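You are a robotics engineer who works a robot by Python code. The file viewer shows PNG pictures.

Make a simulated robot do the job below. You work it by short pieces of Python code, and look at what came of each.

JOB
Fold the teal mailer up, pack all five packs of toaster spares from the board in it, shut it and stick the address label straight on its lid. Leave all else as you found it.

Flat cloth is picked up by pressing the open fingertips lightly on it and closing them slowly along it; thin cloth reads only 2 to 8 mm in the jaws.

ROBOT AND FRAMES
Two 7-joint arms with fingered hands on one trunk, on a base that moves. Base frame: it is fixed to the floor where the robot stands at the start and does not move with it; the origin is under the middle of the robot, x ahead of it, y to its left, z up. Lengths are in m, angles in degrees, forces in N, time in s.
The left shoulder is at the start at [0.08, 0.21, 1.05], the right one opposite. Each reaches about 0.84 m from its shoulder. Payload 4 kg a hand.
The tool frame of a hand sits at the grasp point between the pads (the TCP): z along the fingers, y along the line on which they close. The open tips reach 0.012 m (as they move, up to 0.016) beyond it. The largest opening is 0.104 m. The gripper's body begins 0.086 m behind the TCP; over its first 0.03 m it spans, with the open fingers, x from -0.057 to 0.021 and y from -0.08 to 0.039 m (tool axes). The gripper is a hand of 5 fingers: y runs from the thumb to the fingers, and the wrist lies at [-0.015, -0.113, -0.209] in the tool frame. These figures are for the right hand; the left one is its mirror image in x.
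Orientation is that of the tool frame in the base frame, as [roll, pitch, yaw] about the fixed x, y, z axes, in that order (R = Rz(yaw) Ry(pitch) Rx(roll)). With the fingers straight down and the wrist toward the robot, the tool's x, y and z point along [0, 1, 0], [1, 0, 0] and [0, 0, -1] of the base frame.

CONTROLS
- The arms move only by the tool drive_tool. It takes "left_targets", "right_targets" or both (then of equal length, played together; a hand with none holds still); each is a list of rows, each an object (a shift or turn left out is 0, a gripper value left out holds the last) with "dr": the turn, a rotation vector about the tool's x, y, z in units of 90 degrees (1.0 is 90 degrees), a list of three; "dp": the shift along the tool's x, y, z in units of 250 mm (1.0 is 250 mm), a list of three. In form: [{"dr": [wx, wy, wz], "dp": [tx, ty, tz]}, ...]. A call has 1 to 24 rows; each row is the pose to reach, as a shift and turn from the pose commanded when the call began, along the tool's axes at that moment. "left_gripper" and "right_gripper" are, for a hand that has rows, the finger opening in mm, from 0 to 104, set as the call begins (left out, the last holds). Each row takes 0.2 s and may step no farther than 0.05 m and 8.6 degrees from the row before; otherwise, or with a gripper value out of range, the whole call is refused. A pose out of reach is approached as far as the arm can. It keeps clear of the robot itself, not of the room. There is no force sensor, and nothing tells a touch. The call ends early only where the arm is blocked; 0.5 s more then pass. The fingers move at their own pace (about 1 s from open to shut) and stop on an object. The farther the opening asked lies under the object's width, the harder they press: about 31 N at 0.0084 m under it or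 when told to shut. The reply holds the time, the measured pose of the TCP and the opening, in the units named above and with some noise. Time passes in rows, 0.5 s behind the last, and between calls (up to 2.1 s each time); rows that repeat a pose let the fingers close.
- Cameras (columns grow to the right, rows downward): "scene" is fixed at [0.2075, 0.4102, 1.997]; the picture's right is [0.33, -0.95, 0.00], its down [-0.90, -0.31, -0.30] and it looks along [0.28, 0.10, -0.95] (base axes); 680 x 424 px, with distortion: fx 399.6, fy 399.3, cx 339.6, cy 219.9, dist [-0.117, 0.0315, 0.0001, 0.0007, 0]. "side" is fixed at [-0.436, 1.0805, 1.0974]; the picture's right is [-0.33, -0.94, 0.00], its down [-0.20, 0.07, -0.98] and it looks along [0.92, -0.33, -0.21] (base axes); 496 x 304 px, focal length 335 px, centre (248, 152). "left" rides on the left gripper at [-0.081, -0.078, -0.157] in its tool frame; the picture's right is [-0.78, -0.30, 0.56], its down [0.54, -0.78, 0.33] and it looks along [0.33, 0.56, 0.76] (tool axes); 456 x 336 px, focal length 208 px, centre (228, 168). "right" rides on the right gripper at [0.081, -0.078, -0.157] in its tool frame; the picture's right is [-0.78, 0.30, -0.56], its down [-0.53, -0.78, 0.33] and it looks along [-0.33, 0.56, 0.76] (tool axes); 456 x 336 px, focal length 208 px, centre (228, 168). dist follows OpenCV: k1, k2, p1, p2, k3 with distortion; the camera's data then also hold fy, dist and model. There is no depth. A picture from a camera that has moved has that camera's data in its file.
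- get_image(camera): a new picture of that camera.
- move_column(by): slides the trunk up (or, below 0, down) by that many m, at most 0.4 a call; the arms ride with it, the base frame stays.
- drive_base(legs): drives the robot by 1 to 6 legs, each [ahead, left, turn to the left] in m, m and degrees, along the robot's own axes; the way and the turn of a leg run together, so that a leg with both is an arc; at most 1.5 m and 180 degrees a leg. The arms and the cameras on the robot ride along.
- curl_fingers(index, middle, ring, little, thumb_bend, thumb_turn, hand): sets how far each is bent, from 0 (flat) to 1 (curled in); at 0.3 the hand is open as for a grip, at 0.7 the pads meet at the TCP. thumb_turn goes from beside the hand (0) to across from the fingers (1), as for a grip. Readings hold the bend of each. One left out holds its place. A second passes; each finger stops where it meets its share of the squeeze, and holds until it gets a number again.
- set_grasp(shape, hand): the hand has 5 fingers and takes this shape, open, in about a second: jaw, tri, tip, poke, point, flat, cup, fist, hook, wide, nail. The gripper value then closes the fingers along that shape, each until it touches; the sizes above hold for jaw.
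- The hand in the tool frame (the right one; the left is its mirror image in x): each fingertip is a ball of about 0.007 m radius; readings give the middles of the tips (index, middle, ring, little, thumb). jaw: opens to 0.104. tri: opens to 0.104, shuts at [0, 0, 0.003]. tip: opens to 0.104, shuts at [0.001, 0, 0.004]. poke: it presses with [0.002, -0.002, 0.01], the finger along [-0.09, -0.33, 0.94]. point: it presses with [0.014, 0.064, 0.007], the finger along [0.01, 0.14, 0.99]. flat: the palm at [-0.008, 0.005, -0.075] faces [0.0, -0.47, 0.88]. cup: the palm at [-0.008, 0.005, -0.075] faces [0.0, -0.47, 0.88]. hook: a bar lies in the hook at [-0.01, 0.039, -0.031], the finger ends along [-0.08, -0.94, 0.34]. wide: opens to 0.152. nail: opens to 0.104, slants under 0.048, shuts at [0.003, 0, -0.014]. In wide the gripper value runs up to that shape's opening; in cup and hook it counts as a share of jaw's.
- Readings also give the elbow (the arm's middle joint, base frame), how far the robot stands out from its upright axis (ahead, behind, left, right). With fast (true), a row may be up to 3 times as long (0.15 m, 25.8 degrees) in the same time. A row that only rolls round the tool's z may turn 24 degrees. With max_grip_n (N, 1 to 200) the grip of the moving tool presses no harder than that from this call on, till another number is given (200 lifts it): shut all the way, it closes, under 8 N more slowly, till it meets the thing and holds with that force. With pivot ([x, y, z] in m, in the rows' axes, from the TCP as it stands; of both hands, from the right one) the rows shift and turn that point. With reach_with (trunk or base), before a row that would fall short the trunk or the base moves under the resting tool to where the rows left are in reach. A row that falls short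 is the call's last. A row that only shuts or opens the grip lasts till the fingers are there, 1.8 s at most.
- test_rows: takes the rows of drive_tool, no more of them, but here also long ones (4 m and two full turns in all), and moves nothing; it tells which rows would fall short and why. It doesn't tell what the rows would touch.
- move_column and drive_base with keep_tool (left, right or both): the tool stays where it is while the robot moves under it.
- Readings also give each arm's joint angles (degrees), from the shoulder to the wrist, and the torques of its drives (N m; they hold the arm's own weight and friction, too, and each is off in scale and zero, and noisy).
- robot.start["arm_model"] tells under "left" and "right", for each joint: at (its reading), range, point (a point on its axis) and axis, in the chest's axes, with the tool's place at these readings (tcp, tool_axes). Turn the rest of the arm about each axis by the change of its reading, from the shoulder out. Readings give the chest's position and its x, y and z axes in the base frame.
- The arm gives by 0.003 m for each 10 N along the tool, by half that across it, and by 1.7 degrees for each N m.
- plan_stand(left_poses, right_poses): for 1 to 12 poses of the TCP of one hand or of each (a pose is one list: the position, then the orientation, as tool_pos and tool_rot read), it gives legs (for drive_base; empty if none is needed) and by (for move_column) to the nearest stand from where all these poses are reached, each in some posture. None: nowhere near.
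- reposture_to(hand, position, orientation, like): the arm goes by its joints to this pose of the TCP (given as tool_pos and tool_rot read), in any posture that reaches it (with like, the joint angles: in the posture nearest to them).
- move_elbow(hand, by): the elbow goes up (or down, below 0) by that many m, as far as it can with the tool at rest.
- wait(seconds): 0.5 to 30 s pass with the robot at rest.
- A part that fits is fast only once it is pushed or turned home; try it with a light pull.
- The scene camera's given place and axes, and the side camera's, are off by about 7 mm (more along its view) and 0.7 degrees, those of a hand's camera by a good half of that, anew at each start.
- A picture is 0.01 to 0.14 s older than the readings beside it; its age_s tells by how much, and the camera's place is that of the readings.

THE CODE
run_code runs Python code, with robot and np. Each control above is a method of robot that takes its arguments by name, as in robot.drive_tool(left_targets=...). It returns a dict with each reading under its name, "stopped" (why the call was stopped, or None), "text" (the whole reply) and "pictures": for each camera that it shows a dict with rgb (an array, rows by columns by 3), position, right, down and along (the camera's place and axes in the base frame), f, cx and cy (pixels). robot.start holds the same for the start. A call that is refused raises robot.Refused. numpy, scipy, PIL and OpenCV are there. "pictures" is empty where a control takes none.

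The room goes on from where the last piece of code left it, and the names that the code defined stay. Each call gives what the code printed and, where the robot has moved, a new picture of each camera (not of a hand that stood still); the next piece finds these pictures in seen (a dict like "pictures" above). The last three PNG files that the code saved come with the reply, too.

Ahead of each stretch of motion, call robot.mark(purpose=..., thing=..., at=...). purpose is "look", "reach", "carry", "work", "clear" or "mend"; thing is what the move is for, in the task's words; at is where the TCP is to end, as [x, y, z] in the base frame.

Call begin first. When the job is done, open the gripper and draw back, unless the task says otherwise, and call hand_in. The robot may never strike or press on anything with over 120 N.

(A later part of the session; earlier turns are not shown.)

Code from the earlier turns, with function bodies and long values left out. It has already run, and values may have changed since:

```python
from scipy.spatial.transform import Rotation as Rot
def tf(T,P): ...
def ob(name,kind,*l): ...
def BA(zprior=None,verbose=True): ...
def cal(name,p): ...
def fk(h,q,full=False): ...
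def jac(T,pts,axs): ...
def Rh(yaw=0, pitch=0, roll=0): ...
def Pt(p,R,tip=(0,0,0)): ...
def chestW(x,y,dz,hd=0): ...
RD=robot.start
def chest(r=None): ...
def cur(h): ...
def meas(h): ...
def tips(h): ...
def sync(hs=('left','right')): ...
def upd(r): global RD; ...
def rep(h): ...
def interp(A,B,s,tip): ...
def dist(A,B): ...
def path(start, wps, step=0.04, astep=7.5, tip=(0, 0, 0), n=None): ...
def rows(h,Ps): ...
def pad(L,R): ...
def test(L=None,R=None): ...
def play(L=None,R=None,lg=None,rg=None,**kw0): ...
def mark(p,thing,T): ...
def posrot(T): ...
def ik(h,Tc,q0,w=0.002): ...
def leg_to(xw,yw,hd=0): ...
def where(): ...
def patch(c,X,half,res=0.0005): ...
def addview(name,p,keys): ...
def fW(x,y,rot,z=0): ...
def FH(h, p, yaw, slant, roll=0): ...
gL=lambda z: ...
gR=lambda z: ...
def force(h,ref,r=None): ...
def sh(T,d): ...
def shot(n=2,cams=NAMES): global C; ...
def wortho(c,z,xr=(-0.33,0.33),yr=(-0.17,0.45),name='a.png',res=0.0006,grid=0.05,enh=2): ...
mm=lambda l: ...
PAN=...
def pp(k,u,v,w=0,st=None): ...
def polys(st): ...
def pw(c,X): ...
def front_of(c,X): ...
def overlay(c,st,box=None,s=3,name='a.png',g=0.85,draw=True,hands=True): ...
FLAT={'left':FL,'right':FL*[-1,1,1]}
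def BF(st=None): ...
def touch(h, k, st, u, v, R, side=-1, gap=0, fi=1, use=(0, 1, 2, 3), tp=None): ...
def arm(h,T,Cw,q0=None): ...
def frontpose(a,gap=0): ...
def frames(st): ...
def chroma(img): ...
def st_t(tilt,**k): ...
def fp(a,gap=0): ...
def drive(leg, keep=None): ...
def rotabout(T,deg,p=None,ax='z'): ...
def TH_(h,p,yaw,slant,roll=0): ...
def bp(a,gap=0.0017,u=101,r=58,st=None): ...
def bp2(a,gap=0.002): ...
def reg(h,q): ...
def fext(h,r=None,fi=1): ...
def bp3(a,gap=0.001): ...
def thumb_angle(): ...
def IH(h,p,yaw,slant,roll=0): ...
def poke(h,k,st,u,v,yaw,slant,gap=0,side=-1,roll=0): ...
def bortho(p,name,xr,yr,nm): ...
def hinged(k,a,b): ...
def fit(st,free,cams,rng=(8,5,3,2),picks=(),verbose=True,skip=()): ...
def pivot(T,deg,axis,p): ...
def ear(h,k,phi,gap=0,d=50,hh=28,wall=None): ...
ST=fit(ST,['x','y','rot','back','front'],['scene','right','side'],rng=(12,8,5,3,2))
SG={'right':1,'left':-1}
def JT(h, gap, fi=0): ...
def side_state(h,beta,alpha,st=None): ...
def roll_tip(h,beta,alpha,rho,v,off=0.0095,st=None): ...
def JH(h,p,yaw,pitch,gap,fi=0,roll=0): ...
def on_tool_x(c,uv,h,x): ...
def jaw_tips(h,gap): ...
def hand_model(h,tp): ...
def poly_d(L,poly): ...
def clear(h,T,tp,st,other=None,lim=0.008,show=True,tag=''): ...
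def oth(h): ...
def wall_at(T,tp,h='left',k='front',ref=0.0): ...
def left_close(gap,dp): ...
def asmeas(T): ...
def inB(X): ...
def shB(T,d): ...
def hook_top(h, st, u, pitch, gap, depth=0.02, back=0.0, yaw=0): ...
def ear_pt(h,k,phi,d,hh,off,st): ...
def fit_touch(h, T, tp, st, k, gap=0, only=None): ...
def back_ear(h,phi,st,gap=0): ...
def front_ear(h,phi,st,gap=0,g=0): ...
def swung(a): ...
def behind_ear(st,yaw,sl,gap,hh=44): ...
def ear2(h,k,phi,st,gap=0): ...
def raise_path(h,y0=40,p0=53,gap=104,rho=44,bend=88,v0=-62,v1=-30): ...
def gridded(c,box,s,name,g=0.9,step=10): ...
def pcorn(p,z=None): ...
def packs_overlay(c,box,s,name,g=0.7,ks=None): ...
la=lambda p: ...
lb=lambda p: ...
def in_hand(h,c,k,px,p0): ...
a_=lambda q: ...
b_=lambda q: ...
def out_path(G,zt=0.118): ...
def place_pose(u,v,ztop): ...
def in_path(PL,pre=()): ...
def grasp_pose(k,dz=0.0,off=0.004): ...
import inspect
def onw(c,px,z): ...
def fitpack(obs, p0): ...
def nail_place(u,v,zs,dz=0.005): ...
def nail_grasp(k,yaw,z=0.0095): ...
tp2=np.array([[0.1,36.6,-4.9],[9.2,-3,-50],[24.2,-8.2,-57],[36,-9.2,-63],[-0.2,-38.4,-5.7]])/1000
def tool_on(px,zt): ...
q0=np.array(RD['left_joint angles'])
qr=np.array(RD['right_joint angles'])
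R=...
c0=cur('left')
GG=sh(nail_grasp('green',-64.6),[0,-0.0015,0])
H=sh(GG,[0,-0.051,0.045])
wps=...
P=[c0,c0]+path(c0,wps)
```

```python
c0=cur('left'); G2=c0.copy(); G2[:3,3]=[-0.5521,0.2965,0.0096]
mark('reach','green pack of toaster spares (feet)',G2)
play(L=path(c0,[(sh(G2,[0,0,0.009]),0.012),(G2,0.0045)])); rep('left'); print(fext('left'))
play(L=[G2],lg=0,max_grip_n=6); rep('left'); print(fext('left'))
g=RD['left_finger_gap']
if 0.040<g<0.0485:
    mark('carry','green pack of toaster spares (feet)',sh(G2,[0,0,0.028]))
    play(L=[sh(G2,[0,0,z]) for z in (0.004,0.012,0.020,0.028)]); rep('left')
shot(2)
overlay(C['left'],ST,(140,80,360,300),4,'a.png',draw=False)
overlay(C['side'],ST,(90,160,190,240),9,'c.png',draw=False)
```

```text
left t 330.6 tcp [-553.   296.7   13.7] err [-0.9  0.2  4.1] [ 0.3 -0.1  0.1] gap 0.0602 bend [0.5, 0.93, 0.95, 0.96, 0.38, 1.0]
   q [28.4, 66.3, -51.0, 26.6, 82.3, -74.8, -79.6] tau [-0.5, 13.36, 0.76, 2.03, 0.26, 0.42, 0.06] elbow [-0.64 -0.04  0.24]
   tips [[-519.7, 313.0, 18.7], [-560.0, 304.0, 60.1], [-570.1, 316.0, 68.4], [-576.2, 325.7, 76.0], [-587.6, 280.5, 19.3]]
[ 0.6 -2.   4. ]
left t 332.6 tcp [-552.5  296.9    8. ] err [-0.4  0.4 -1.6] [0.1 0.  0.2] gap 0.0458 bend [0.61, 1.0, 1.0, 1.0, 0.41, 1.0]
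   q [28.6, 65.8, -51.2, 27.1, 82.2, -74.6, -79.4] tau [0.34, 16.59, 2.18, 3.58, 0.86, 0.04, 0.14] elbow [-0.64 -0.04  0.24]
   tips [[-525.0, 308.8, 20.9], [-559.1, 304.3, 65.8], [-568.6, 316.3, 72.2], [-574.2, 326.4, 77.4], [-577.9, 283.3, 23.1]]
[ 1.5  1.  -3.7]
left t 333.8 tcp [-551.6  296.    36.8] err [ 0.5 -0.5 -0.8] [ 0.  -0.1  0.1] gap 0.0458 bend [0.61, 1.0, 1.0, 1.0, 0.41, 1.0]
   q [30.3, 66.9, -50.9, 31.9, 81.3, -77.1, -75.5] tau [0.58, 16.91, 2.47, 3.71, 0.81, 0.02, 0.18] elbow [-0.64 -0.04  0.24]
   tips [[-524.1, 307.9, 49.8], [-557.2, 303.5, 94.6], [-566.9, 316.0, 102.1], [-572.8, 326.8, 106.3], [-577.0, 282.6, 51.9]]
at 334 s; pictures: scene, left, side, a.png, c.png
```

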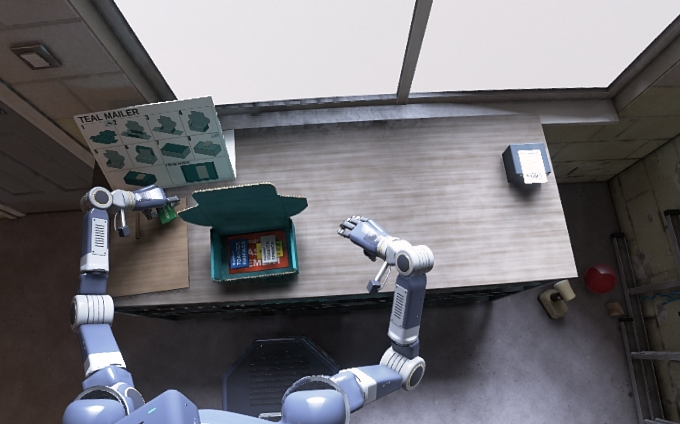

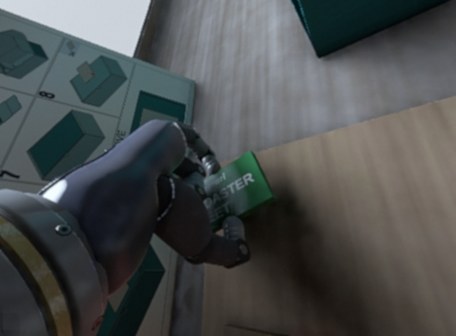

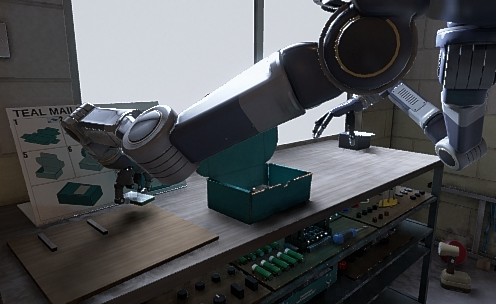

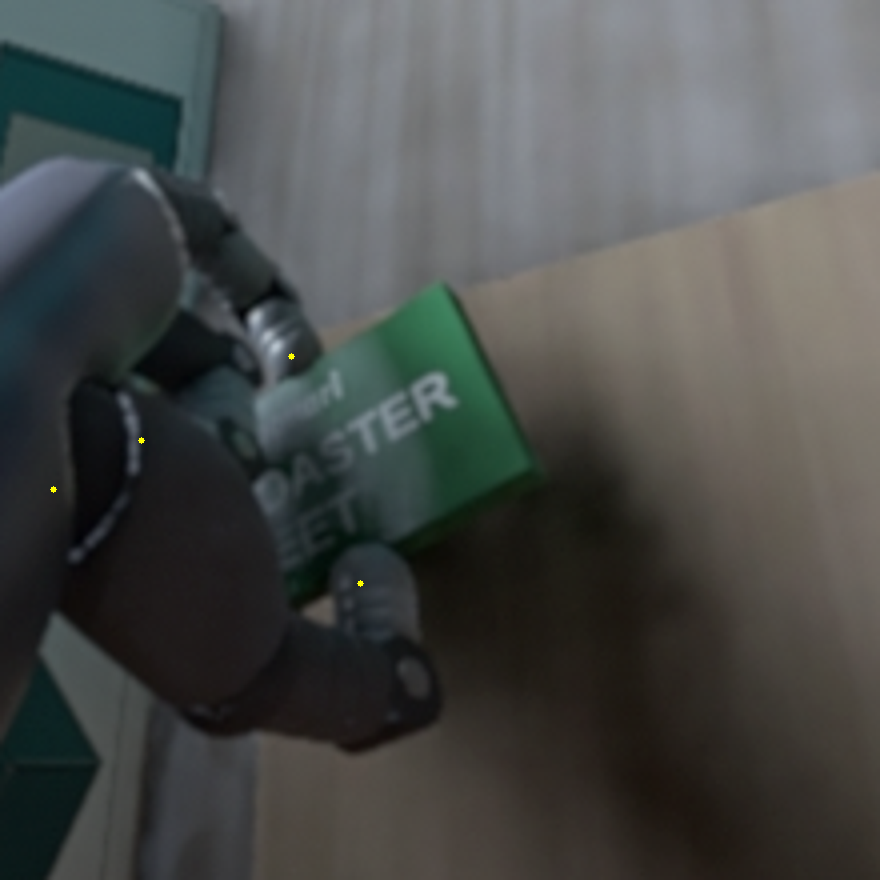

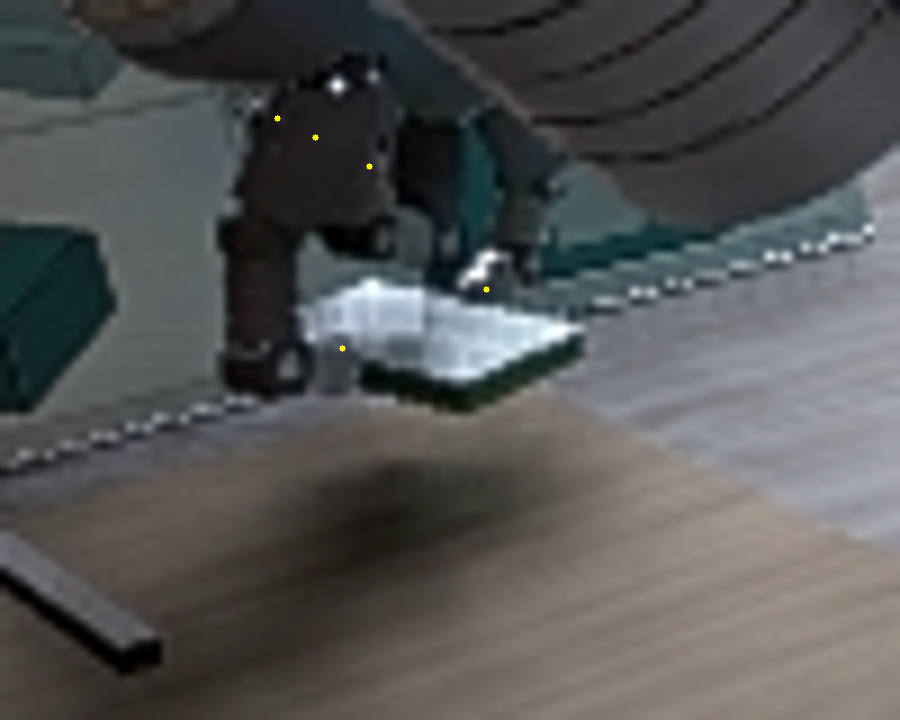

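```python
PL=nail_place(40,0,0.0255,0.004); PL[:3,:3]=Rh(-86)
c0=cur('left')
wps=[(sh(c0,[0,-0.012,0.016]),0.016),(Pt((-0.548,0.19,0.098),Rh(-70)),0.035),(Pt((-0.46,0.118,0.122),Rh(-78)),0.04),(Pt((-0.237,0.143,0.114),Rh(-86)),0.04),(sh(PL,[0,0,0.045]),0.025),(sh(PL,[0,0,0.01]),0.018),(PL,0.007)]
P=path(c0,wps)
tp=tf(np.linalg.inv(meas('left')),tips('left')); mn=1
for i,T in enumerate(P):
    r=clear('left',T,tp,ST,oth('left'),0.02,True,f'{i} {np.round(T[:3,3]*1000)}'); mn=min(mn,min(v[0] for v in r.values()))
print(mn,len(P))
if mn>0.008:
    mark('carry','green pack of toaster spares (feet)',PL)
    play(L=P); rep('left'); print(fext('left'))
    shot(2)
    overlay(C['left'],ST,None,2,'b.png',draw=False)
```

```text
0 [-552.  287.   50.] 
1 [-551.  261.   65.] 
2 [-550.  230.   79.] 
3 [-548.  199.   94.] 
4 [-526.  172.  104.] 
5 [-496.  148.  112.] 
6 [-466.  123.  120.] 
7 [-428.  122.  121.] 
8 [-389.  126.  119.] 
9 [-350.  130.  118.] 
10 [-310.  135.  117.] 
11 [-271.  139.  115.] 
12 [-236.  144.  111.] 
13 [-227.  147.   88.] 
14 [-221.  150.   67.] 
15 [-221.  150.   49.] efR:20(i1) oR:18(i1) sR:12(i1) iR:12(i1)
16 [-221.  150.   36.] efR:15(i1) ebR:20(i1) oR:17(i1) sR:12(i1) iR:11(i1)
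17 [-221.  150.   30.] efR:15(i1) ebR:19(i1) oR:17(i1) sR:15(i1) iR:11(i1)
0.011248814780364684 18
left t 338.3 tcp [-220.1  151.9   29.4] err [ 1.   2.3 -0.1] [ 0.1 -0.2  0. ] gap 0.0446 bend [0.61, 1.0, 1.0, 1.0, 0.41, 1.0]
   q [12.0, 53.7, -63.7, 69.7, 71.3, -69.0, -43.2] tau [0.57, 12.04, 3.96, 4.03, 0.62, 0.47, 0.12] elbow [-0.56 -0.04  0.19]
   tips [[-190.2, 152.9, 43.6], [-222.7, 160.9, 87.2], [-227.2, 176.0, 94.7], [-228.8, 188.2, 98.9], [-250.1, 148.6, 44.3]]
[ 2.4  1.  -2.8]
at 338 s; pictures: scene, left, side, b.png
```

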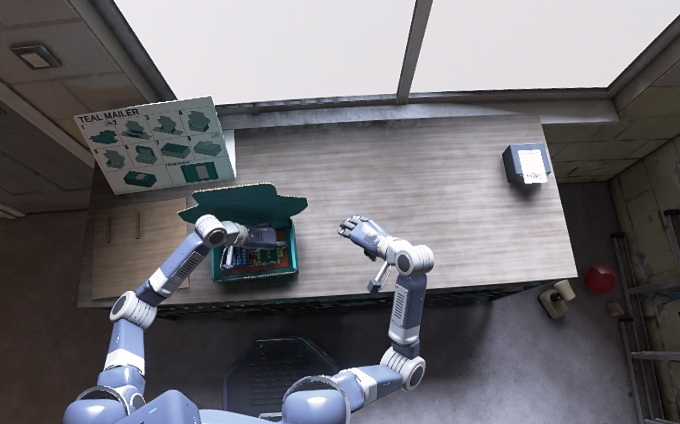

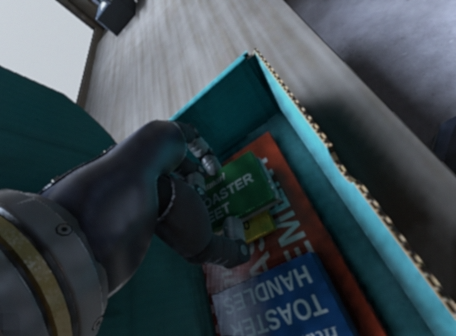

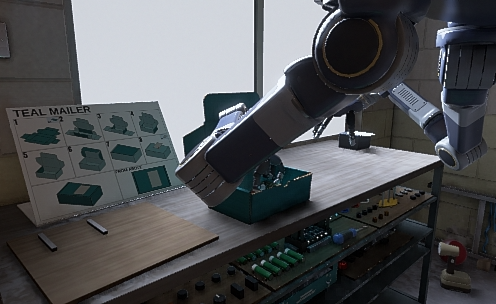

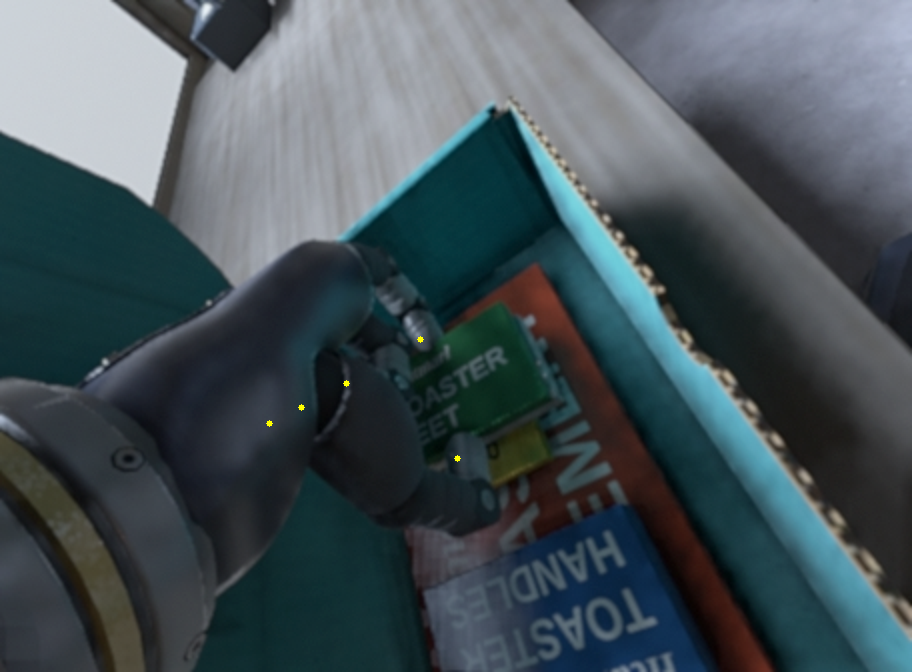

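```python
print(type(FLAT), np.round(FLAT['right']*1000,1) if isinstance(FLAT,dict) else np.round(np.array(FLAT)*1000,1))
FT={h:(np.array(FLAT[h]) if isinstance(FLAT,dict) else np.array(FLAT)*([1,1,1] if h=='right' else [-1,1,1])) for h in('left','right')}
S_,N_=hand_model('right',FT['right'])
for s,n in zip(S_,N_): print(n,np.round(s*1000,1))
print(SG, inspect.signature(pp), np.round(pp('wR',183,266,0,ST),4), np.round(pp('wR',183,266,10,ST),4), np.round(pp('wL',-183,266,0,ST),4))
```

```text
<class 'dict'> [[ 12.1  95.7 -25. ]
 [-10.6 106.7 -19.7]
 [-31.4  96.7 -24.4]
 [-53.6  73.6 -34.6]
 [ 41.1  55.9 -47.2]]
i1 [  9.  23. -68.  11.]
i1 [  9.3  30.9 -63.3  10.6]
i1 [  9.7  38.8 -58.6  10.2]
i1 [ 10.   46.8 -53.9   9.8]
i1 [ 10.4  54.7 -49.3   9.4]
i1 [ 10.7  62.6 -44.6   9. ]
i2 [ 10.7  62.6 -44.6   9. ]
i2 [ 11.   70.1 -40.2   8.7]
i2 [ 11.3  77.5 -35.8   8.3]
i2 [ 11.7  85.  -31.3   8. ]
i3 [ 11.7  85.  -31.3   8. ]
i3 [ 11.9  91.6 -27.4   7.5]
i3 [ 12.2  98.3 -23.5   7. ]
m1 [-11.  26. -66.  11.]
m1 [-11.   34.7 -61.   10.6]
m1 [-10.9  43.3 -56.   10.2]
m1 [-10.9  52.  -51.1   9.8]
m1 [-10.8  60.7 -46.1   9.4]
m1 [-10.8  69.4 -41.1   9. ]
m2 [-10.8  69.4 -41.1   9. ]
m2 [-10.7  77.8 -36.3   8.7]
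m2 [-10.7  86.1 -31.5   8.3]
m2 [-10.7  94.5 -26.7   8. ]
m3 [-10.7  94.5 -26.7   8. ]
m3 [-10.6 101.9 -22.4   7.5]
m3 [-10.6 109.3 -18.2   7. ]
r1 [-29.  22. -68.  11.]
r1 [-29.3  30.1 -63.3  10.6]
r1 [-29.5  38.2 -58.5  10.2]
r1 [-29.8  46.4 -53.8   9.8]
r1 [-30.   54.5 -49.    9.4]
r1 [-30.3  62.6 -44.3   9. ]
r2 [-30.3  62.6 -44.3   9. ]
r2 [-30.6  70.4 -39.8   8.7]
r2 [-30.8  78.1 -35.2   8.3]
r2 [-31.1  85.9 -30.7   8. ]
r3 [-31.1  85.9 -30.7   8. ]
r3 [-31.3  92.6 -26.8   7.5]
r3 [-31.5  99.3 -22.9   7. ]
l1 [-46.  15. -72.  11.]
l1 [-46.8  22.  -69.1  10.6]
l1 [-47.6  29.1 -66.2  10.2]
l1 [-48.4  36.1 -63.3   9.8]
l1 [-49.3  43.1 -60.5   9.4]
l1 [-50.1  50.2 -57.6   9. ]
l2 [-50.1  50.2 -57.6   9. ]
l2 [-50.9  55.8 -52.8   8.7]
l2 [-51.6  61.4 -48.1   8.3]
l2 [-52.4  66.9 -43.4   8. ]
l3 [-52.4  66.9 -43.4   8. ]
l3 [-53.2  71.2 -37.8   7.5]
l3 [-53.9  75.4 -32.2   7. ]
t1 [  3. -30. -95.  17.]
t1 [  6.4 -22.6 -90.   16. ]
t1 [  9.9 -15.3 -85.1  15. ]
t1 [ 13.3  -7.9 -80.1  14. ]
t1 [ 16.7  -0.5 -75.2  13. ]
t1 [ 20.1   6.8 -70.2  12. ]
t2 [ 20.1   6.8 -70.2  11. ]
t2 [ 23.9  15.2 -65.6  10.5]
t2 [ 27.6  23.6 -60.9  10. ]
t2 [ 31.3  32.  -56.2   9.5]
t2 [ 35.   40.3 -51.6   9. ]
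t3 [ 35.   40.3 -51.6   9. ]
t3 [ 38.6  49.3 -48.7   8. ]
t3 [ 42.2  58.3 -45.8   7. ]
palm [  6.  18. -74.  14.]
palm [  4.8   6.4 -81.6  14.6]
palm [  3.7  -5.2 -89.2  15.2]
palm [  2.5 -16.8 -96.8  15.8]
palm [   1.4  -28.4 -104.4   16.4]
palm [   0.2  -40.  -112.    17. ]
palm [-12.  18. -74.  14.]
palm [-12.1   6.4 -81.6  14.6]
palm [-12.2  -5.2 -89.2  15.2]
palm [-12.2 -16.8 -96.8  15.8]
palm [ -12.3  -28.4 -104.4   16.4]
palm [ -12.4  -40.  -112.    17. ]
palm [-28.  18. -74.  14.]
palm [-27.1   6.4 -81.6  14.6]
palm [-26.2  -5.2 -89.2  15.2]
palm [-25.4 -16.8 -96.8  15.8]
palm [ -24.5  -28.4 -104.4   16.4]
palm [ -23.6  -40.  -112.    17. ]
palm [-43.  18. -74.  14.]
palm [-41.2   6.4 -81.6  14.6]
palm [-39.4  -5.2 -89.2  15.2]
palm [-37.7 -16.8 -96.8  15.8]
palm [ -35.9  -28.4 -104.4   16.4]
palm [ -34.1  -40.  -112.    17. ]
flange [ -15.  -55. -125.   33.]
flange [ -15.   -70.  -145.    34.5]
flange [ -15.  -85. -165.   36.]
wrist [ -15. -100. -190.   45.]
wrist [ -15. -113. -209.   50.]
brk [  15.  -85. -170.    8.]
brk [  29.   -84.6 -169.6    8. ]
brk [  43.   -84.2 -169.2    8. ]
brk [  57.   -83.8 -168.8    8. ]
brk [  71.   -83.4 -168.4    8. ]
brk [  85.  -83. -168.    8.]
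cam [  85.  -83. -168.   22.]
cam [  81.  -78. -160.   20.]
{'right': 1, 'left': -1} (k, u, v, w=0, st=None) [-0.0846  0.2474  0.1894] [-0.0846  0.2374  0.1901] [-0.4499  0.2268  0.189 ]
at 338 s; pictures: none, as the robot has not moved
```

```python
DD=np.array([0,0.869,0.495]); NN=np.array([0,-0.495,0.869])
def Rflat(h,beta,p,rho,st=None):
    sg=SG[h]; b,p,r=np.radians([beta,p,rho])
    d=np.array([-sg*np.sin(b)*np.cos(p),np.cos(b)*np.cos(p),-np.sin(p)]); n0=np.array([-sg*np.cos(b),-np.sin(b),0])
    up=np.cross(d,n0)*sg; n=n0*np.cos(r)-up*np.sin(r)
    A=np.c_[np.cross(d,n),d,n]; Bm=np.c_[np.cross(DD,NN),DD,NN]
    Rz=Rot.from_euler('z',(st or ST)['rot'],degrees=True).as_matrix()
    R=Rz@A@np.linalg.inv(Bm); u_,_,vt=np.linalg.svd(R); return u_@vt
def fing_spheres(h,tp):
    S,N=hand_model(h,tp); idx=[i for i,n in enumerate(N) if n[0] in 'imrl' and n[1] in '23']
    out=[]
    for i in idx:
        out.append(S[i])
        if i+1 in idx and N[i+1]==N[i]:
            for t in(0.25,0.5,0.75): out.append(S[i]*(1-t)+S[i+1]*t)
    return np.array(out)
def wst(th,dl,st=None): return {**(st or ST),'wL':th,'wR':th,'lid':dl}
def wing_pose(h,th,dl,beta=30,p=15,rho=10,s_e=97,a=27,gap=0.0,st=None,tp=None):
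    tp=FT[h] if tp is None else tp
    sg=SG[h]; k='wR' if sg>0 else 'wL'; s=wst(th,dl,st); R=Rflat(h,beta,p,rho,s); d=R@DD
    ball=tp[1]+0.003*DD; Rz=Rot.from_euler('z',s['rot'],degrees=True).as_matrix()
    n0=Rz@np.array([-sg*np.cos(np.radians(beta)),-np.sin(np.radians(beta)),0])
    t0=90-beta
    if th<=t0: c=pp(k,sg*183,154.5+s_e,0,s)+d*a/1000-n0*0.0085
    else:
        s0=wst(t0,12,st); c0=pp(k,sg*183,154.5+s_e,0,s0)+d*a/1000-n0*0.0085
        l=tf(np.linalg.inv(frames(s0)[k]),c0)[0]*1000
        c=pp(k,l[0]-sg*7*np.radians(th-t0),l[1],-8.1,s)
    T=Pt(c,R,ball); S=fing_spheres(h,tp); Fi=np.linalg.inv(frames(s)[k]); ud=Rz@np.array([-sg,0,0.])
    dirn=n0 if th<=t0 else frames(s)[k][:3,2]
    T=sh(T,-dirn*0.015)
    for it in range(12):
        dist=(poly_d(tf(Fi,tf(T,S[:,:3])),PAN[k][2])-S[:,3]-0.0011).min(); T=sh(T,dirn*(dist-gap))
    return T,s
q={'left':np.array([50,45,-60,90,60,-60,10.]),'right':np.array(RD['right_joint angles'])}
CW=chestW(-0.2794,-0.3456,0.083,0.63)
for th,dl,rho in((0,1,10),(6,7,10),(30,12,10),(60,12,10),(100,12,10),(100,35,16),(100,55,22)):
    print('---',th,dl)
    for h in('right','left'):
        T,s=wing_pose(h,th,dl,rho=rho)
        clear(h,T,FT[h],s,None,0.02,True,f'{h} mid {inB(tf(T,FT[h][1]))[0]}'); q[h]=arm(h,T,CW,q[h])
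```

```text
--- 0 1
right mid [183.9 117.5 168.4] wR:1(i2)
right [ 64.  40. -55.  86.  97. -71.  24.] 0.0 elbow [ 0.1  -0.2   0.14] wrist [0.11 0.08 0.25]
left mid [-183.9  117.5  168.4] wL:1(i2)
left [ 65.  27. -53. 100.  81. -69.  35.] 0.0 elbow [-0.61 -0.23  0.1 ] wrist [-0.62  0.03  0.25]
--- 6 7
right mid [182.5  99.4 168.3] wR:0(i2)
right [ 67.  37. -55.  90.  95. -73.  25.] 0.0 elbow [ 0.1  -0.21  0.13] wrist [0.11 0.06 0.25]
left mid [-182.5   99.4  168.3] wL:0(i2)
left [ 66.  23. -51. 104.  78. -72.  35.] 0.0 elbow [-0.59 -0.24  0.09] wrist [-0.62  0.01  0.25]
--- 30 12
right mid [172.5  62.6 163.5] wR:0(i2)
right [ 72.  29. -53.  98.  90. -79.  27.] 0.0 elbow [ 0.06 -0.24  0.1 ] wrist [0.11 0.03 0.24]
left mid [-172.5   62.6  163.5] wL:0(i2)
left [ 67.  12. -46. 112.  73. -80.  33.] 0.0 elbow [-0.54 -0.26  0.08] wrist [-0.61 -0.02  0.24]
--- 60 12
right mid [146.6  36.9 160.4] wR:0(i2)
right [ 72.  20. -50. 105.  83. -84.  28.] 0.0 elbow [ 0.02 -0.25  0.09] wrist [ 0.08 -0.    0.24]
left mid [-146.6   36.9  160.4] wL:-0(i2)
left [ 62.   3. -42. 118.  67. -83.  31.] 0.0 elbow [-0.49 -0.28  0.07] wrist [-0.58 -0.05  0.24]
--- 100 12
right mid [114.7  28.9 159.6] wR:-0(i3)
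right [ 69.  14. -49. 110.  78. -84.  29.] 0.0 elbow [-0.01 -0.26  0.08] wrist [ 0.05 -0.01  0.24]
left mid [-114.7   28.9  159.6] wL:-0(i3)
left [ 58.  -2. -43. 121.  61. -80.  33.] 0.0 elbow [-0.48 -0.29  0.07] wrist [-0.55 -0.05  0.24]
--- 100 35
right mid [118.1   0.9 132.6] wR:-0(i3)
right [ 66.   4. -39. 112.  72. -93.  17.] 0.0 elbow [-0.06 -0.27  0.07] wrist [ 0.05 -0.04  0.22]
left mid [-118.1    0.9  132.6] wL:-0(i3)
left [ 53. -11. -32. 123.  59. -84.  18.] 0.0 elbow [-0.43 -0.32  0.08] wrist [-0.55 -0.08  0.22]
--- 100 55
right mid [121.  -13.1 101.5] efR:10(r3) wR:-0(i3) oR:4(r3) sR:4(r3) iR:9(r3)
right [ 63.  -2. -31. 111.  67. -96.   4.] 0.0 elbow [-0.09 -0.29  0.07] wrist [ 0.06 -0.05  0.19]
left mid [-121.   -13.1  101.5] efL:10(r3) wL:0(i3) oL:4(r3) sL:4(r3) iL:9(r3)
left [ 49. -17. -25. 121.  57. -84.   5.] 0.0 elbow [-0.42 -0.34  0.09] wrist [-0.55 -0.09  0.19]
at 338 s; pictures: none, as the robot has not moved
```

```python
SEQ=[(0,1,10),(3,4,10),(6,7,10),(15,10,10),(30,12,10),(45,12,10),(60,12,10),(80,12,10),(100,12,10),(100,24,13),(100,35,16),(100,45,19),(100,55,22)]
WP={h:[wing_pose(h,th,dl,rho=rho)[0] for th,dl,rho in SEQ] for h in('left','right')}
PRE={h:shB(WP[h][0],[SG[h]*60,-10,0]) for h in WP}
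c0=cur('left')
L=[sh(c0,[0,0,0.09]),interp(sh(c0,[-0.15,-0.03,0.1]),PRE['left'],0.4),PRE['left']]+WP['left']
R=[cur('right'),cur('right'),PRE['right']]+WP['right']
test(L=L,R=R)
for h in WP: print(h,np.round(PRE[h],3))
for y in(-0.3456,-0.39,-0.42):
    for h in('left','right'): arm(h,WP[h][-1],chestW(-0.2794,y,0.083,0.63),q[h])
```

```text
Traceback (most recent call last):
  File "code158", line 5, in <module>
    L=[sh(c0,[0,0,0.09]),interp(sh(c0,[-0.15,-0.03,0.1]),PRE['left'],0.4),PRE['left']]+WP['left']
                         ~~~~~~^^^^^^^^^^^^^^^^^^^^^^^^^^^^^^^^^^^^^^^^^^
TypeError: interp() missing 1 required positional argument: 'tip'
at 338 s; pictures: none, as the robot has not moved
```

```python
Z3=np.zeros(3)
L=[sh(c0,[0,0,0.09]),interp(sh(c0,[-0.15,-0.03,0.1]),PRE['left'],0.4,Z3),PRE['left']]+WP['left']
R=[cur('right'),cur('right'),PRE['right']]+WP['right']
test(L=L,R=R)
for h in WP: print(h,np.round(PRE[h],3))
for y in(-0.3456,-0.39,-0.42):
    for h in('left','right'): arm(h,WP[h][-1],chestW(-0.2794,y,0.083,0.63),q[h])
```

```text
every row is in reach
left fingertips at the last pose, as now bent (base frame): [[0.255, 0.825, 0.871], [0.208, 0.851, 0.883], [0.199, 0.862, 0.872], [0.194, 0.87, 0.863], [0.2, 0.801, 0.874]]
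right fingertips at the last pose, as now bent (base frame): [[0.375, 0.65, 0.864], [0.378, 0.644, 0.849], [0.382, 0.635, 0.835], [0.392, 0.613, 0.83], [0.273, 0.588, 0.865]]
left [[-0.268 -0.06   0.962 -0.484]
 [-0.153  0.988  0.019  0.135]
 [-0.951 -0.142 -0.274  0.188]
 [ 0.     0.     0.     1.   ]]
right [[-0.286 -0.078 -0.955 -0.039]
 [ 0.114  0.987 -0.115  0.166]
 [ 0.951 -0.142 -0.274  0.188]
 [ 0.     0.     0.     1.   ]]
left [ 49. -17. -25. 121.  57. -84.   5.] 0.0 elbow [-0.42 -0.34  0.09] wrist [-0.55 -0.09  0.19]
right [ 63.  -2. -31. 111.  67. -96.   4.] 0.0 elbow [-0.09 -0.29  0.07] wrist [ 0.06 -0.05  0.19]
left [ 56.  -7. -38. 114.  57. -79.  11.] 0.0 elbow [-0.45 -0.35  0.08] wrist [-0.55 -0.09  0.19]
right [ 67.   8. -44. 104.  71. -87.   8.] 0.0 elbow [-0.04 -0.31  0.07] wrist [ 0.06 -0.05  0.19]
left [ 58.   0. -46. 109.  59. -74.  15.] 0.0 elbow [-0.49 -0.36  0.07] wrist [-0.55 -0.09  0.19]
right [ 67.  16. -51.  98.  75. -79.  10.] 0.0 elbow [ 0.   -0.33  0.08] wrist [ 0.06 -0.05  0.19]
at 338 s; pictures: scene, side
```

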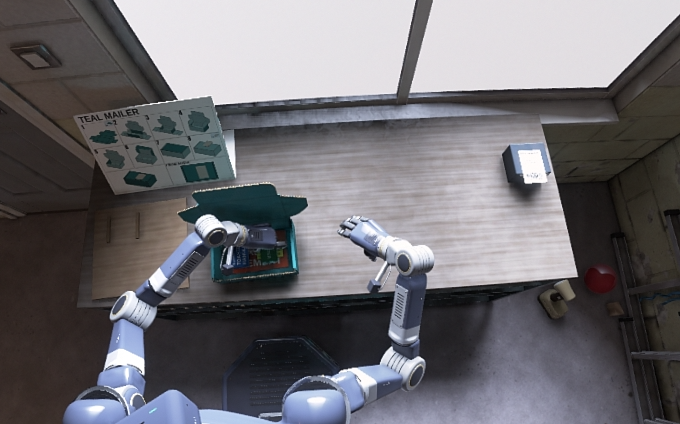

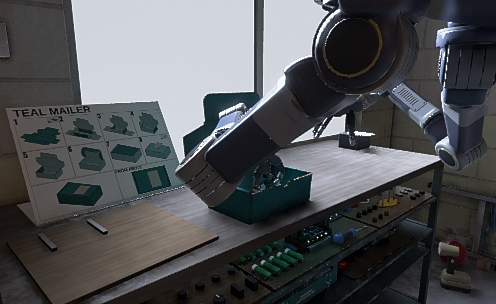

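```python
c0=cur('left')
A=Pt((-0.226,0.145,0.112),Rh(-84)); 
Bm=interp(A,PRE['left'],0.5,Z3); Bm[:3,3]=[-0.36,0.115,0.16]
PLft=[c0,c0]+path(c0,[(sh(c0,[0,0,0.025]),0.015),(A,0.035),(Bm,0.045),(PRE['left'],0.04)])
n=len(PLft); PRt=path(cur('right'),[PRE['right']],n=n-4); PRt=[cur('right')]*4+PRt
print(n,len(PRt))
JR=jaw_tips('right',104)
for i,(TL,TR) in enumerate(zip(PLft,PRt)):
    clear('left',TL,tp2,ST,('right',TR,JR),0.03,True,f'{i} L {np.round(TL[:3,3]*1000)}'); clear('right',TR,JR,ST,None,0.03,True,f'   R')
for h in PRE: clear(h,PRE[h],FT[h],ST,None,0.07,True,h+' flat')
test(L=PLft,R=PRt)
```

```text
21 21
0 L [-221.  150.   29.] base:24(t3) lid:29(l1) efR:16(i1) ebR:19(i1) oR:18(i1) sR:16(i1) iR:12(i1) table:25(t3)
   R 
1 L [-221.  150.   29.] base:24(t3) lid:29(l1) efR:16(i1) ebR:19(i1) oR:18(i1) sR:16(i1) iR:12(i1) table:25(t3)
   R 
2 L [-221.  150.   44.] lid:30(l1) efR:18(i1) ebR:22(i2) oR:18(i1) sR:12(i1) iR:12(i1)
   R 
3 L [-222.  149.   64.] efR:26(i2) ebR:28(i2) oR:24(i2) sR:19(i2) iR:19(i2)
   R 
4 L [-225.  146.   98.] 
   R 
5 L [-236.  143.  116.] 
   R 
6 L [-253.  139.  122.] 
   R 
7 L [-271.  135.  128.] 
   R 
8 L [-288.  131.  134.] 
   R 
9 L [-305.  127.  140.] 
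   R 
10 L [-322.  123.  146.] 
   R 
11 L [-339.  120.  153.] 
   R 
12 L [-356.  116.  159.] 
   R 
13 L [-373.  117.  163.] 
   R 
14 L [-388.  120.  166.] 
   R 
15 L [-404.  122.  170.] 
   R 
16 L [-420.  125.  174.] 
   R 
17 L [-436.  128.  177.] 
   R 
18 L [-452.  130.  181.] 
   R 
19 L [-468.  133.  185.] 
   R 
20 L [-484.  135.  188.] 
   R 
left flat wL:51(i3)
right flat wR:52(i3)
every row is in reach
left fingertips at the last pose, as now bent (base frame): [[0.308, 0.989, 0.947], [0.26, 1.015, 0.954], [0.251, 1.023, 0.941], [0.245, 1.029, 0.931], [0.255, 0.963, 0.955]]
right fingertips at the last pose, as now bent (base frame): [[0.54, 0.597, 0.94], [0.54, 0.593, 0.924], [0.542, 0.585, 0.909], [0.549, 0.563, 0.9], [0.436, 0.54, 0.952]]
at 338 s; pictures: scene, side
```

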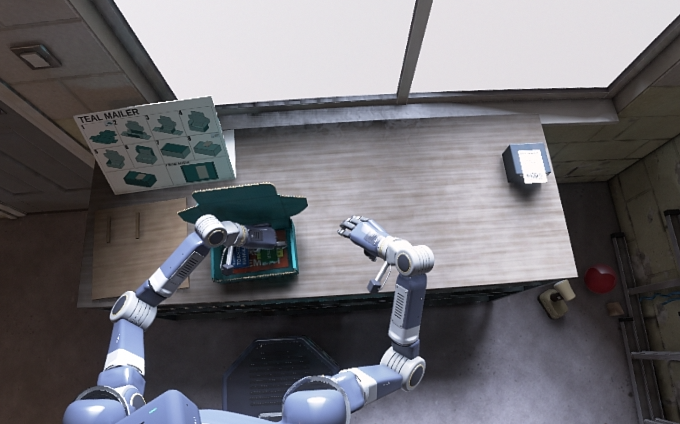

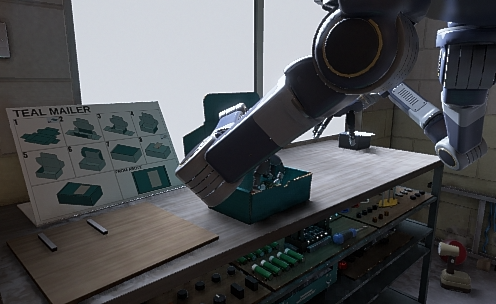

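```python
mark('reach','side wings of the mailer lid',PRE['left'])
play(L=PLft,R=PRt,lg=60,max_grip_n=200)
upd(robot.set_grasp(shape='flat',hand='left')); upd(robot.set_grasp(shape='flat',hand='right'))
for h in('left','right'):
    rep(h); print(np.round(tf(np.linalg.inv(meas(h)),tips(h))*1000,1), fext(h))
shot(3)
S1=fit(ST,['x','y','rot','back','front','lid','wL','wR','tuck'],['scene','side','left','right'],skip=('ebR','efR','ebL','efL'))
overlay(C['scene'],S1,(130,150,380,320),3.6,'a.png')
overlay(C['left'],S1,None,2,'b.png'); overlay(C['right'],S1,None,2,'c.png')
```

```text
left t 346.3 tcp [-481.8  136.6  185.6] err [ 1.8  1.3 -2.6] [ 0.2 -0.1  0.3] gap 0.0959 bend [0.01, 0.0, 0.0, 0.0, 0.7, 0.0]
   q [65.0, 25.3, -40.2, 98.2, 82.8, -80.6, 28.8] tau [0.34, 7.68, 1.52, 4.52, 1.08, 0.62, 0.0] elbow [-0.6  -0.23  0.09]
   tips [[-509.7, 232.2, 189.2], [-511.1, 239.5, 165.4], [-519.6, 226.6, 148.2], [-534.1, 201.2, 133.2], [-519.5, 197.6, 230.0]]
[[-10.4  95.8 -25.5]
 [ 11.5 106.4 -20.2]
 [ 32.1  96.5 -24. ]
 [ 54.1  74.5 -34.4]
 [-41.4  56.6 -46.9]] [ 0.6  1.1 -0.4]
right t 346.3 tcp [-38.8 167.4 186.2] err [-0.1  0.9 -2. ] [-0.  -0.   0.3] gap 0.0961 bend [0.01, 0.02, 0.02, 0.06, 0.33, 0.09]
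   q [60.7, 39.6, -39.4, 78.5, 94.6, -84.7, 18.8] tau [-0.73, 7.98, 2.69, 6.68, 0.91, 0.46, -0.23] elbow [ 0.09 -0.19  0.13]
   tips [[-28.2, 264.8, 189.7], [-29.3, 270.7, 165.5], [-17.4, 260.0, 148.1], [0.7, 234.9, 134.2], [-14.3, 229.8, 237.2]]
[[ 11.3  94.7 -22.7]
 [-10.7 104.1 -15.7]
 [-31.9  95.  -21. ]
 [-53.1  70.8 -31.5]
 [ 48.6  52.3 -44.8]] [ 1.3  0.2 -0.4]
fit 695 med 0.45 {'x': (-262.0, 0.2), 'y': (142.7, 0.2), 'rot': (3.4, 0.1), 'back': (80.8, 0.4), 'front': (85.3, 0.2), 'lid': (4.6, 0.6), 'wL': (3.3, 0.5), 'wR': (1.7, 0.7), 'tuck': (1.3, 0.5)}
at 346 s; pictures: scene, right, left, side, a.png, b.png, c.png
```

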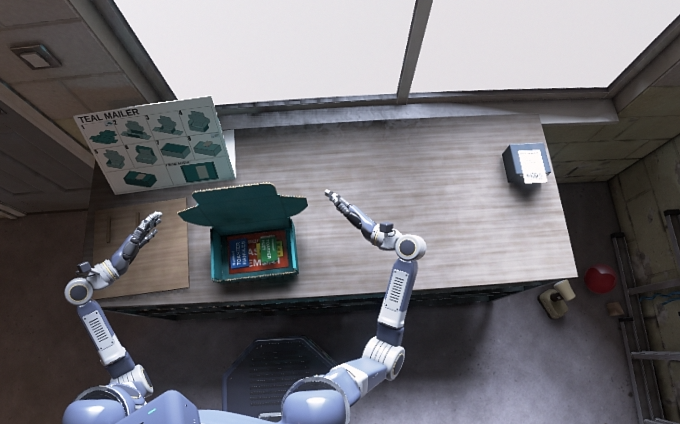

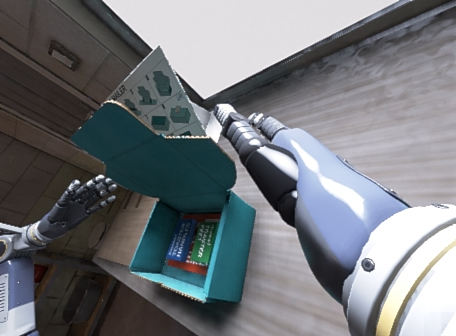

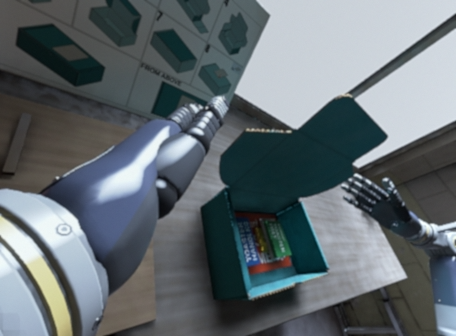

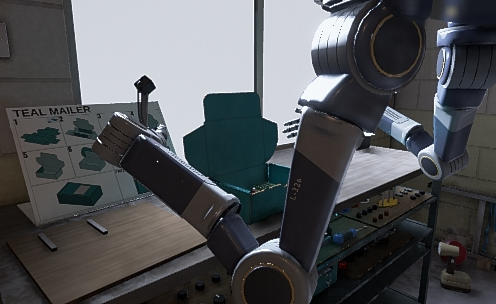

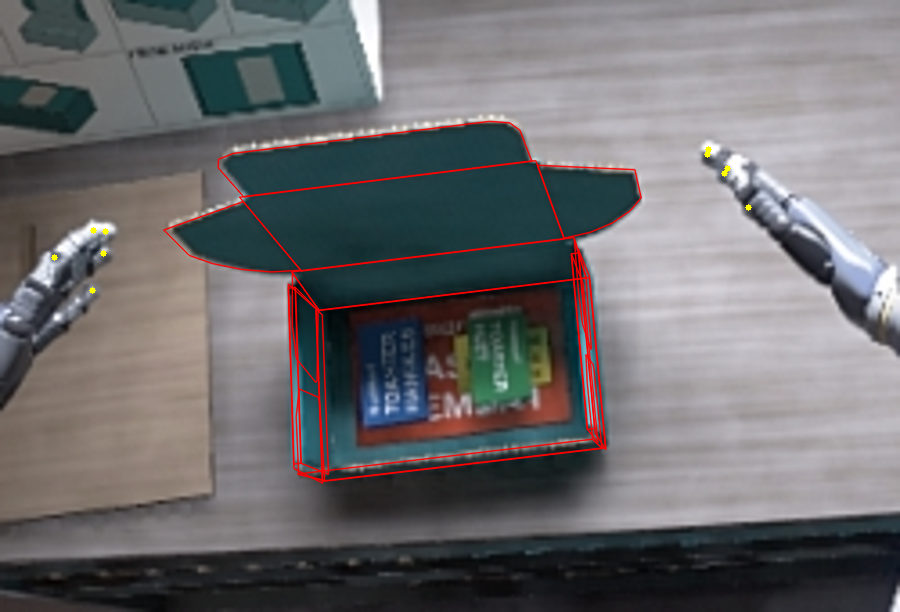

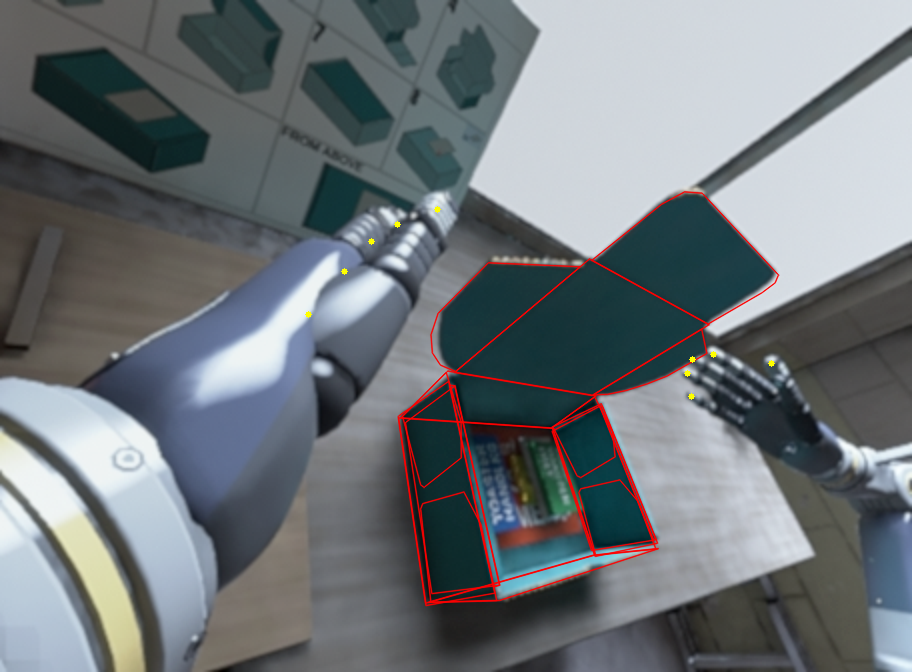

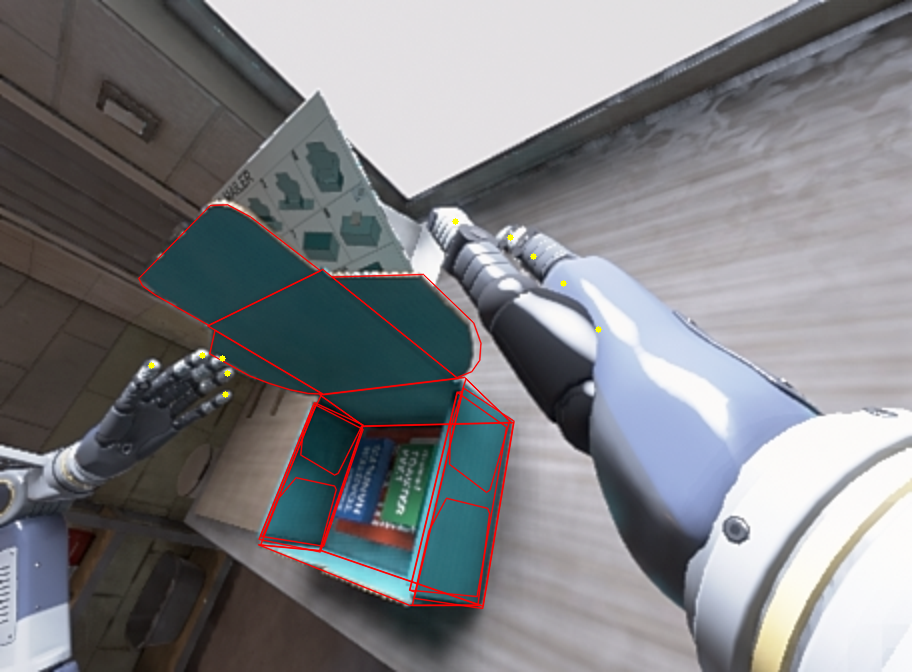

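```python
ST=dict(S1); ST['tuck']=0
def DL(phi): return 180-ST['back']-phi
def wposes(seq,**kw): return {h:[wing_pose(h,th,DL(phi),rho=rho,**kw)[0] for th,phi,rho in seq] for h in('left','right')}
W1=wposes([(2,94.6,10),(4,91,10),(8,88,10),(14,85.5,10),(22,84,10),(31,83,10),(40,83,10),(50,83,10)])
PP={}
for h in W1:
    A=shB(W1[h][0],[0,13,0])
    PP[h]=path(cur(h),[shB(A,[SG[h]*15,0,0]),A],n=4)+W1[h]
    for T in PP[h][:5]: clear(h,T,FT[h],ST,None,0.03,True,h)
    print([round(np.linalg.norm(a[:3,3]-b[:3,3])*1000) for a,b in zip(PP[h][:-1],PP[h][1:])])
mark('work','side wings of the mailer lid',PP['left'][-1])
play(L=PP['left'],R=PP['right'])
def wrep():
    for h in('left','right'):
        rep(h); print('   defl',np.round((tf(np.linalg.inv(meas(h)),tips(h))-FT[h])@NN*1000,1), fext(h))
wrep()
shot(2)
S1=fit(wst(50,DL(83)),['x','y','rot','lid','wL','wR'],['scene','side','left','right'],rng=(12,8,5,3,2),skip=('ebR','efR','ebL','efL')); print('phi',180-S1['back']-S1['lid'])
overlay(C['scene'],S1,(130,150,380,320),3.6,'a.png')
overlay(C['left'],S1,None,2,'b.png'); overlay(C['right'],S1,None,2,'c.png')
```

```text
left 
left 
left wL:21(i2)
left wL:7(i2)
left wL:1(i2)
[16, 16, 16, 13, 9, 10, 12, 13, 13, 11, 12]
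right 
right 
right wR:20(i2)
right wR:7(i2)
right wR:0(i2)
[16, 16, 16, 13, 9, 10, 12, 13, 13, 11, 12]
left t 349.2 tcp [-395.3   80.2  179.9] err [-1.2  1.1 -0.5] [0.2 0.2 1.2] gap 0.0001 bend [0.0, 0.0, 0.0, 0.0, 0.7, 0.0]
   q [66.9, 5.4, -45.1, 116.5, 68.8, -82.2, 31.8] tau [-1.76, 2.59, -1.95, 4.96, 1.58, -0.02, -0.06] elbow [-0.51 -0.28  0.07]
   tips [[-423.7, 177.4, 184.9], [-425.3, 183.0, 159.9], [-434.0, 171.8, 142.2], [-449.7, 144.9, 127.4], [-433.2, 140.4, 222.8]]
   defl [-1.5 -0.3 -0.5 -1.7  0.5] [-3.8  0.8  0.4]
right t 349.2 tcp [-121.    96.6  176.5] err [ 2.3  1.4 -3.9] [-0.1  0.1 -0.7] gap 0.0961 bend [0.01, 0.0, 0.0, 0.02, 0.7, 0.0]
   q [68.5, 19.3, -44.7, 103.9, 82.6, -85.3, 27.2] tau [-3.52, 3.64, 0.41, 7.42, 1.2, 0.0, -0.24] elbow [ 0.02 -0.25  0.08]
   tips [[-108.1, 193.3, 179.8], [-105.1, 201.5, 155.9], [-94.2, 191.9, 137.4], [-78.7, 165.9, 123.1], [-90.1, 161.8, 218.7]]
   defl [ 3.1  0.8 -0.3  1.8 -0.2] [ 4.8  0.3 -0.7]
fit 617 med 0.68 {'x': (-255.7, 0.2), 'y': (133.5, 0.1), 'rot': (0.2, 0.1), 'lid': (18.7, 0.1), 'wL': (41.0, 0.6), 'wR': (39.3, 0.8)}
phi 80.4336877065216
at 350 s; pictures: scene, right, left, side, a.png, b.png, c.png
```

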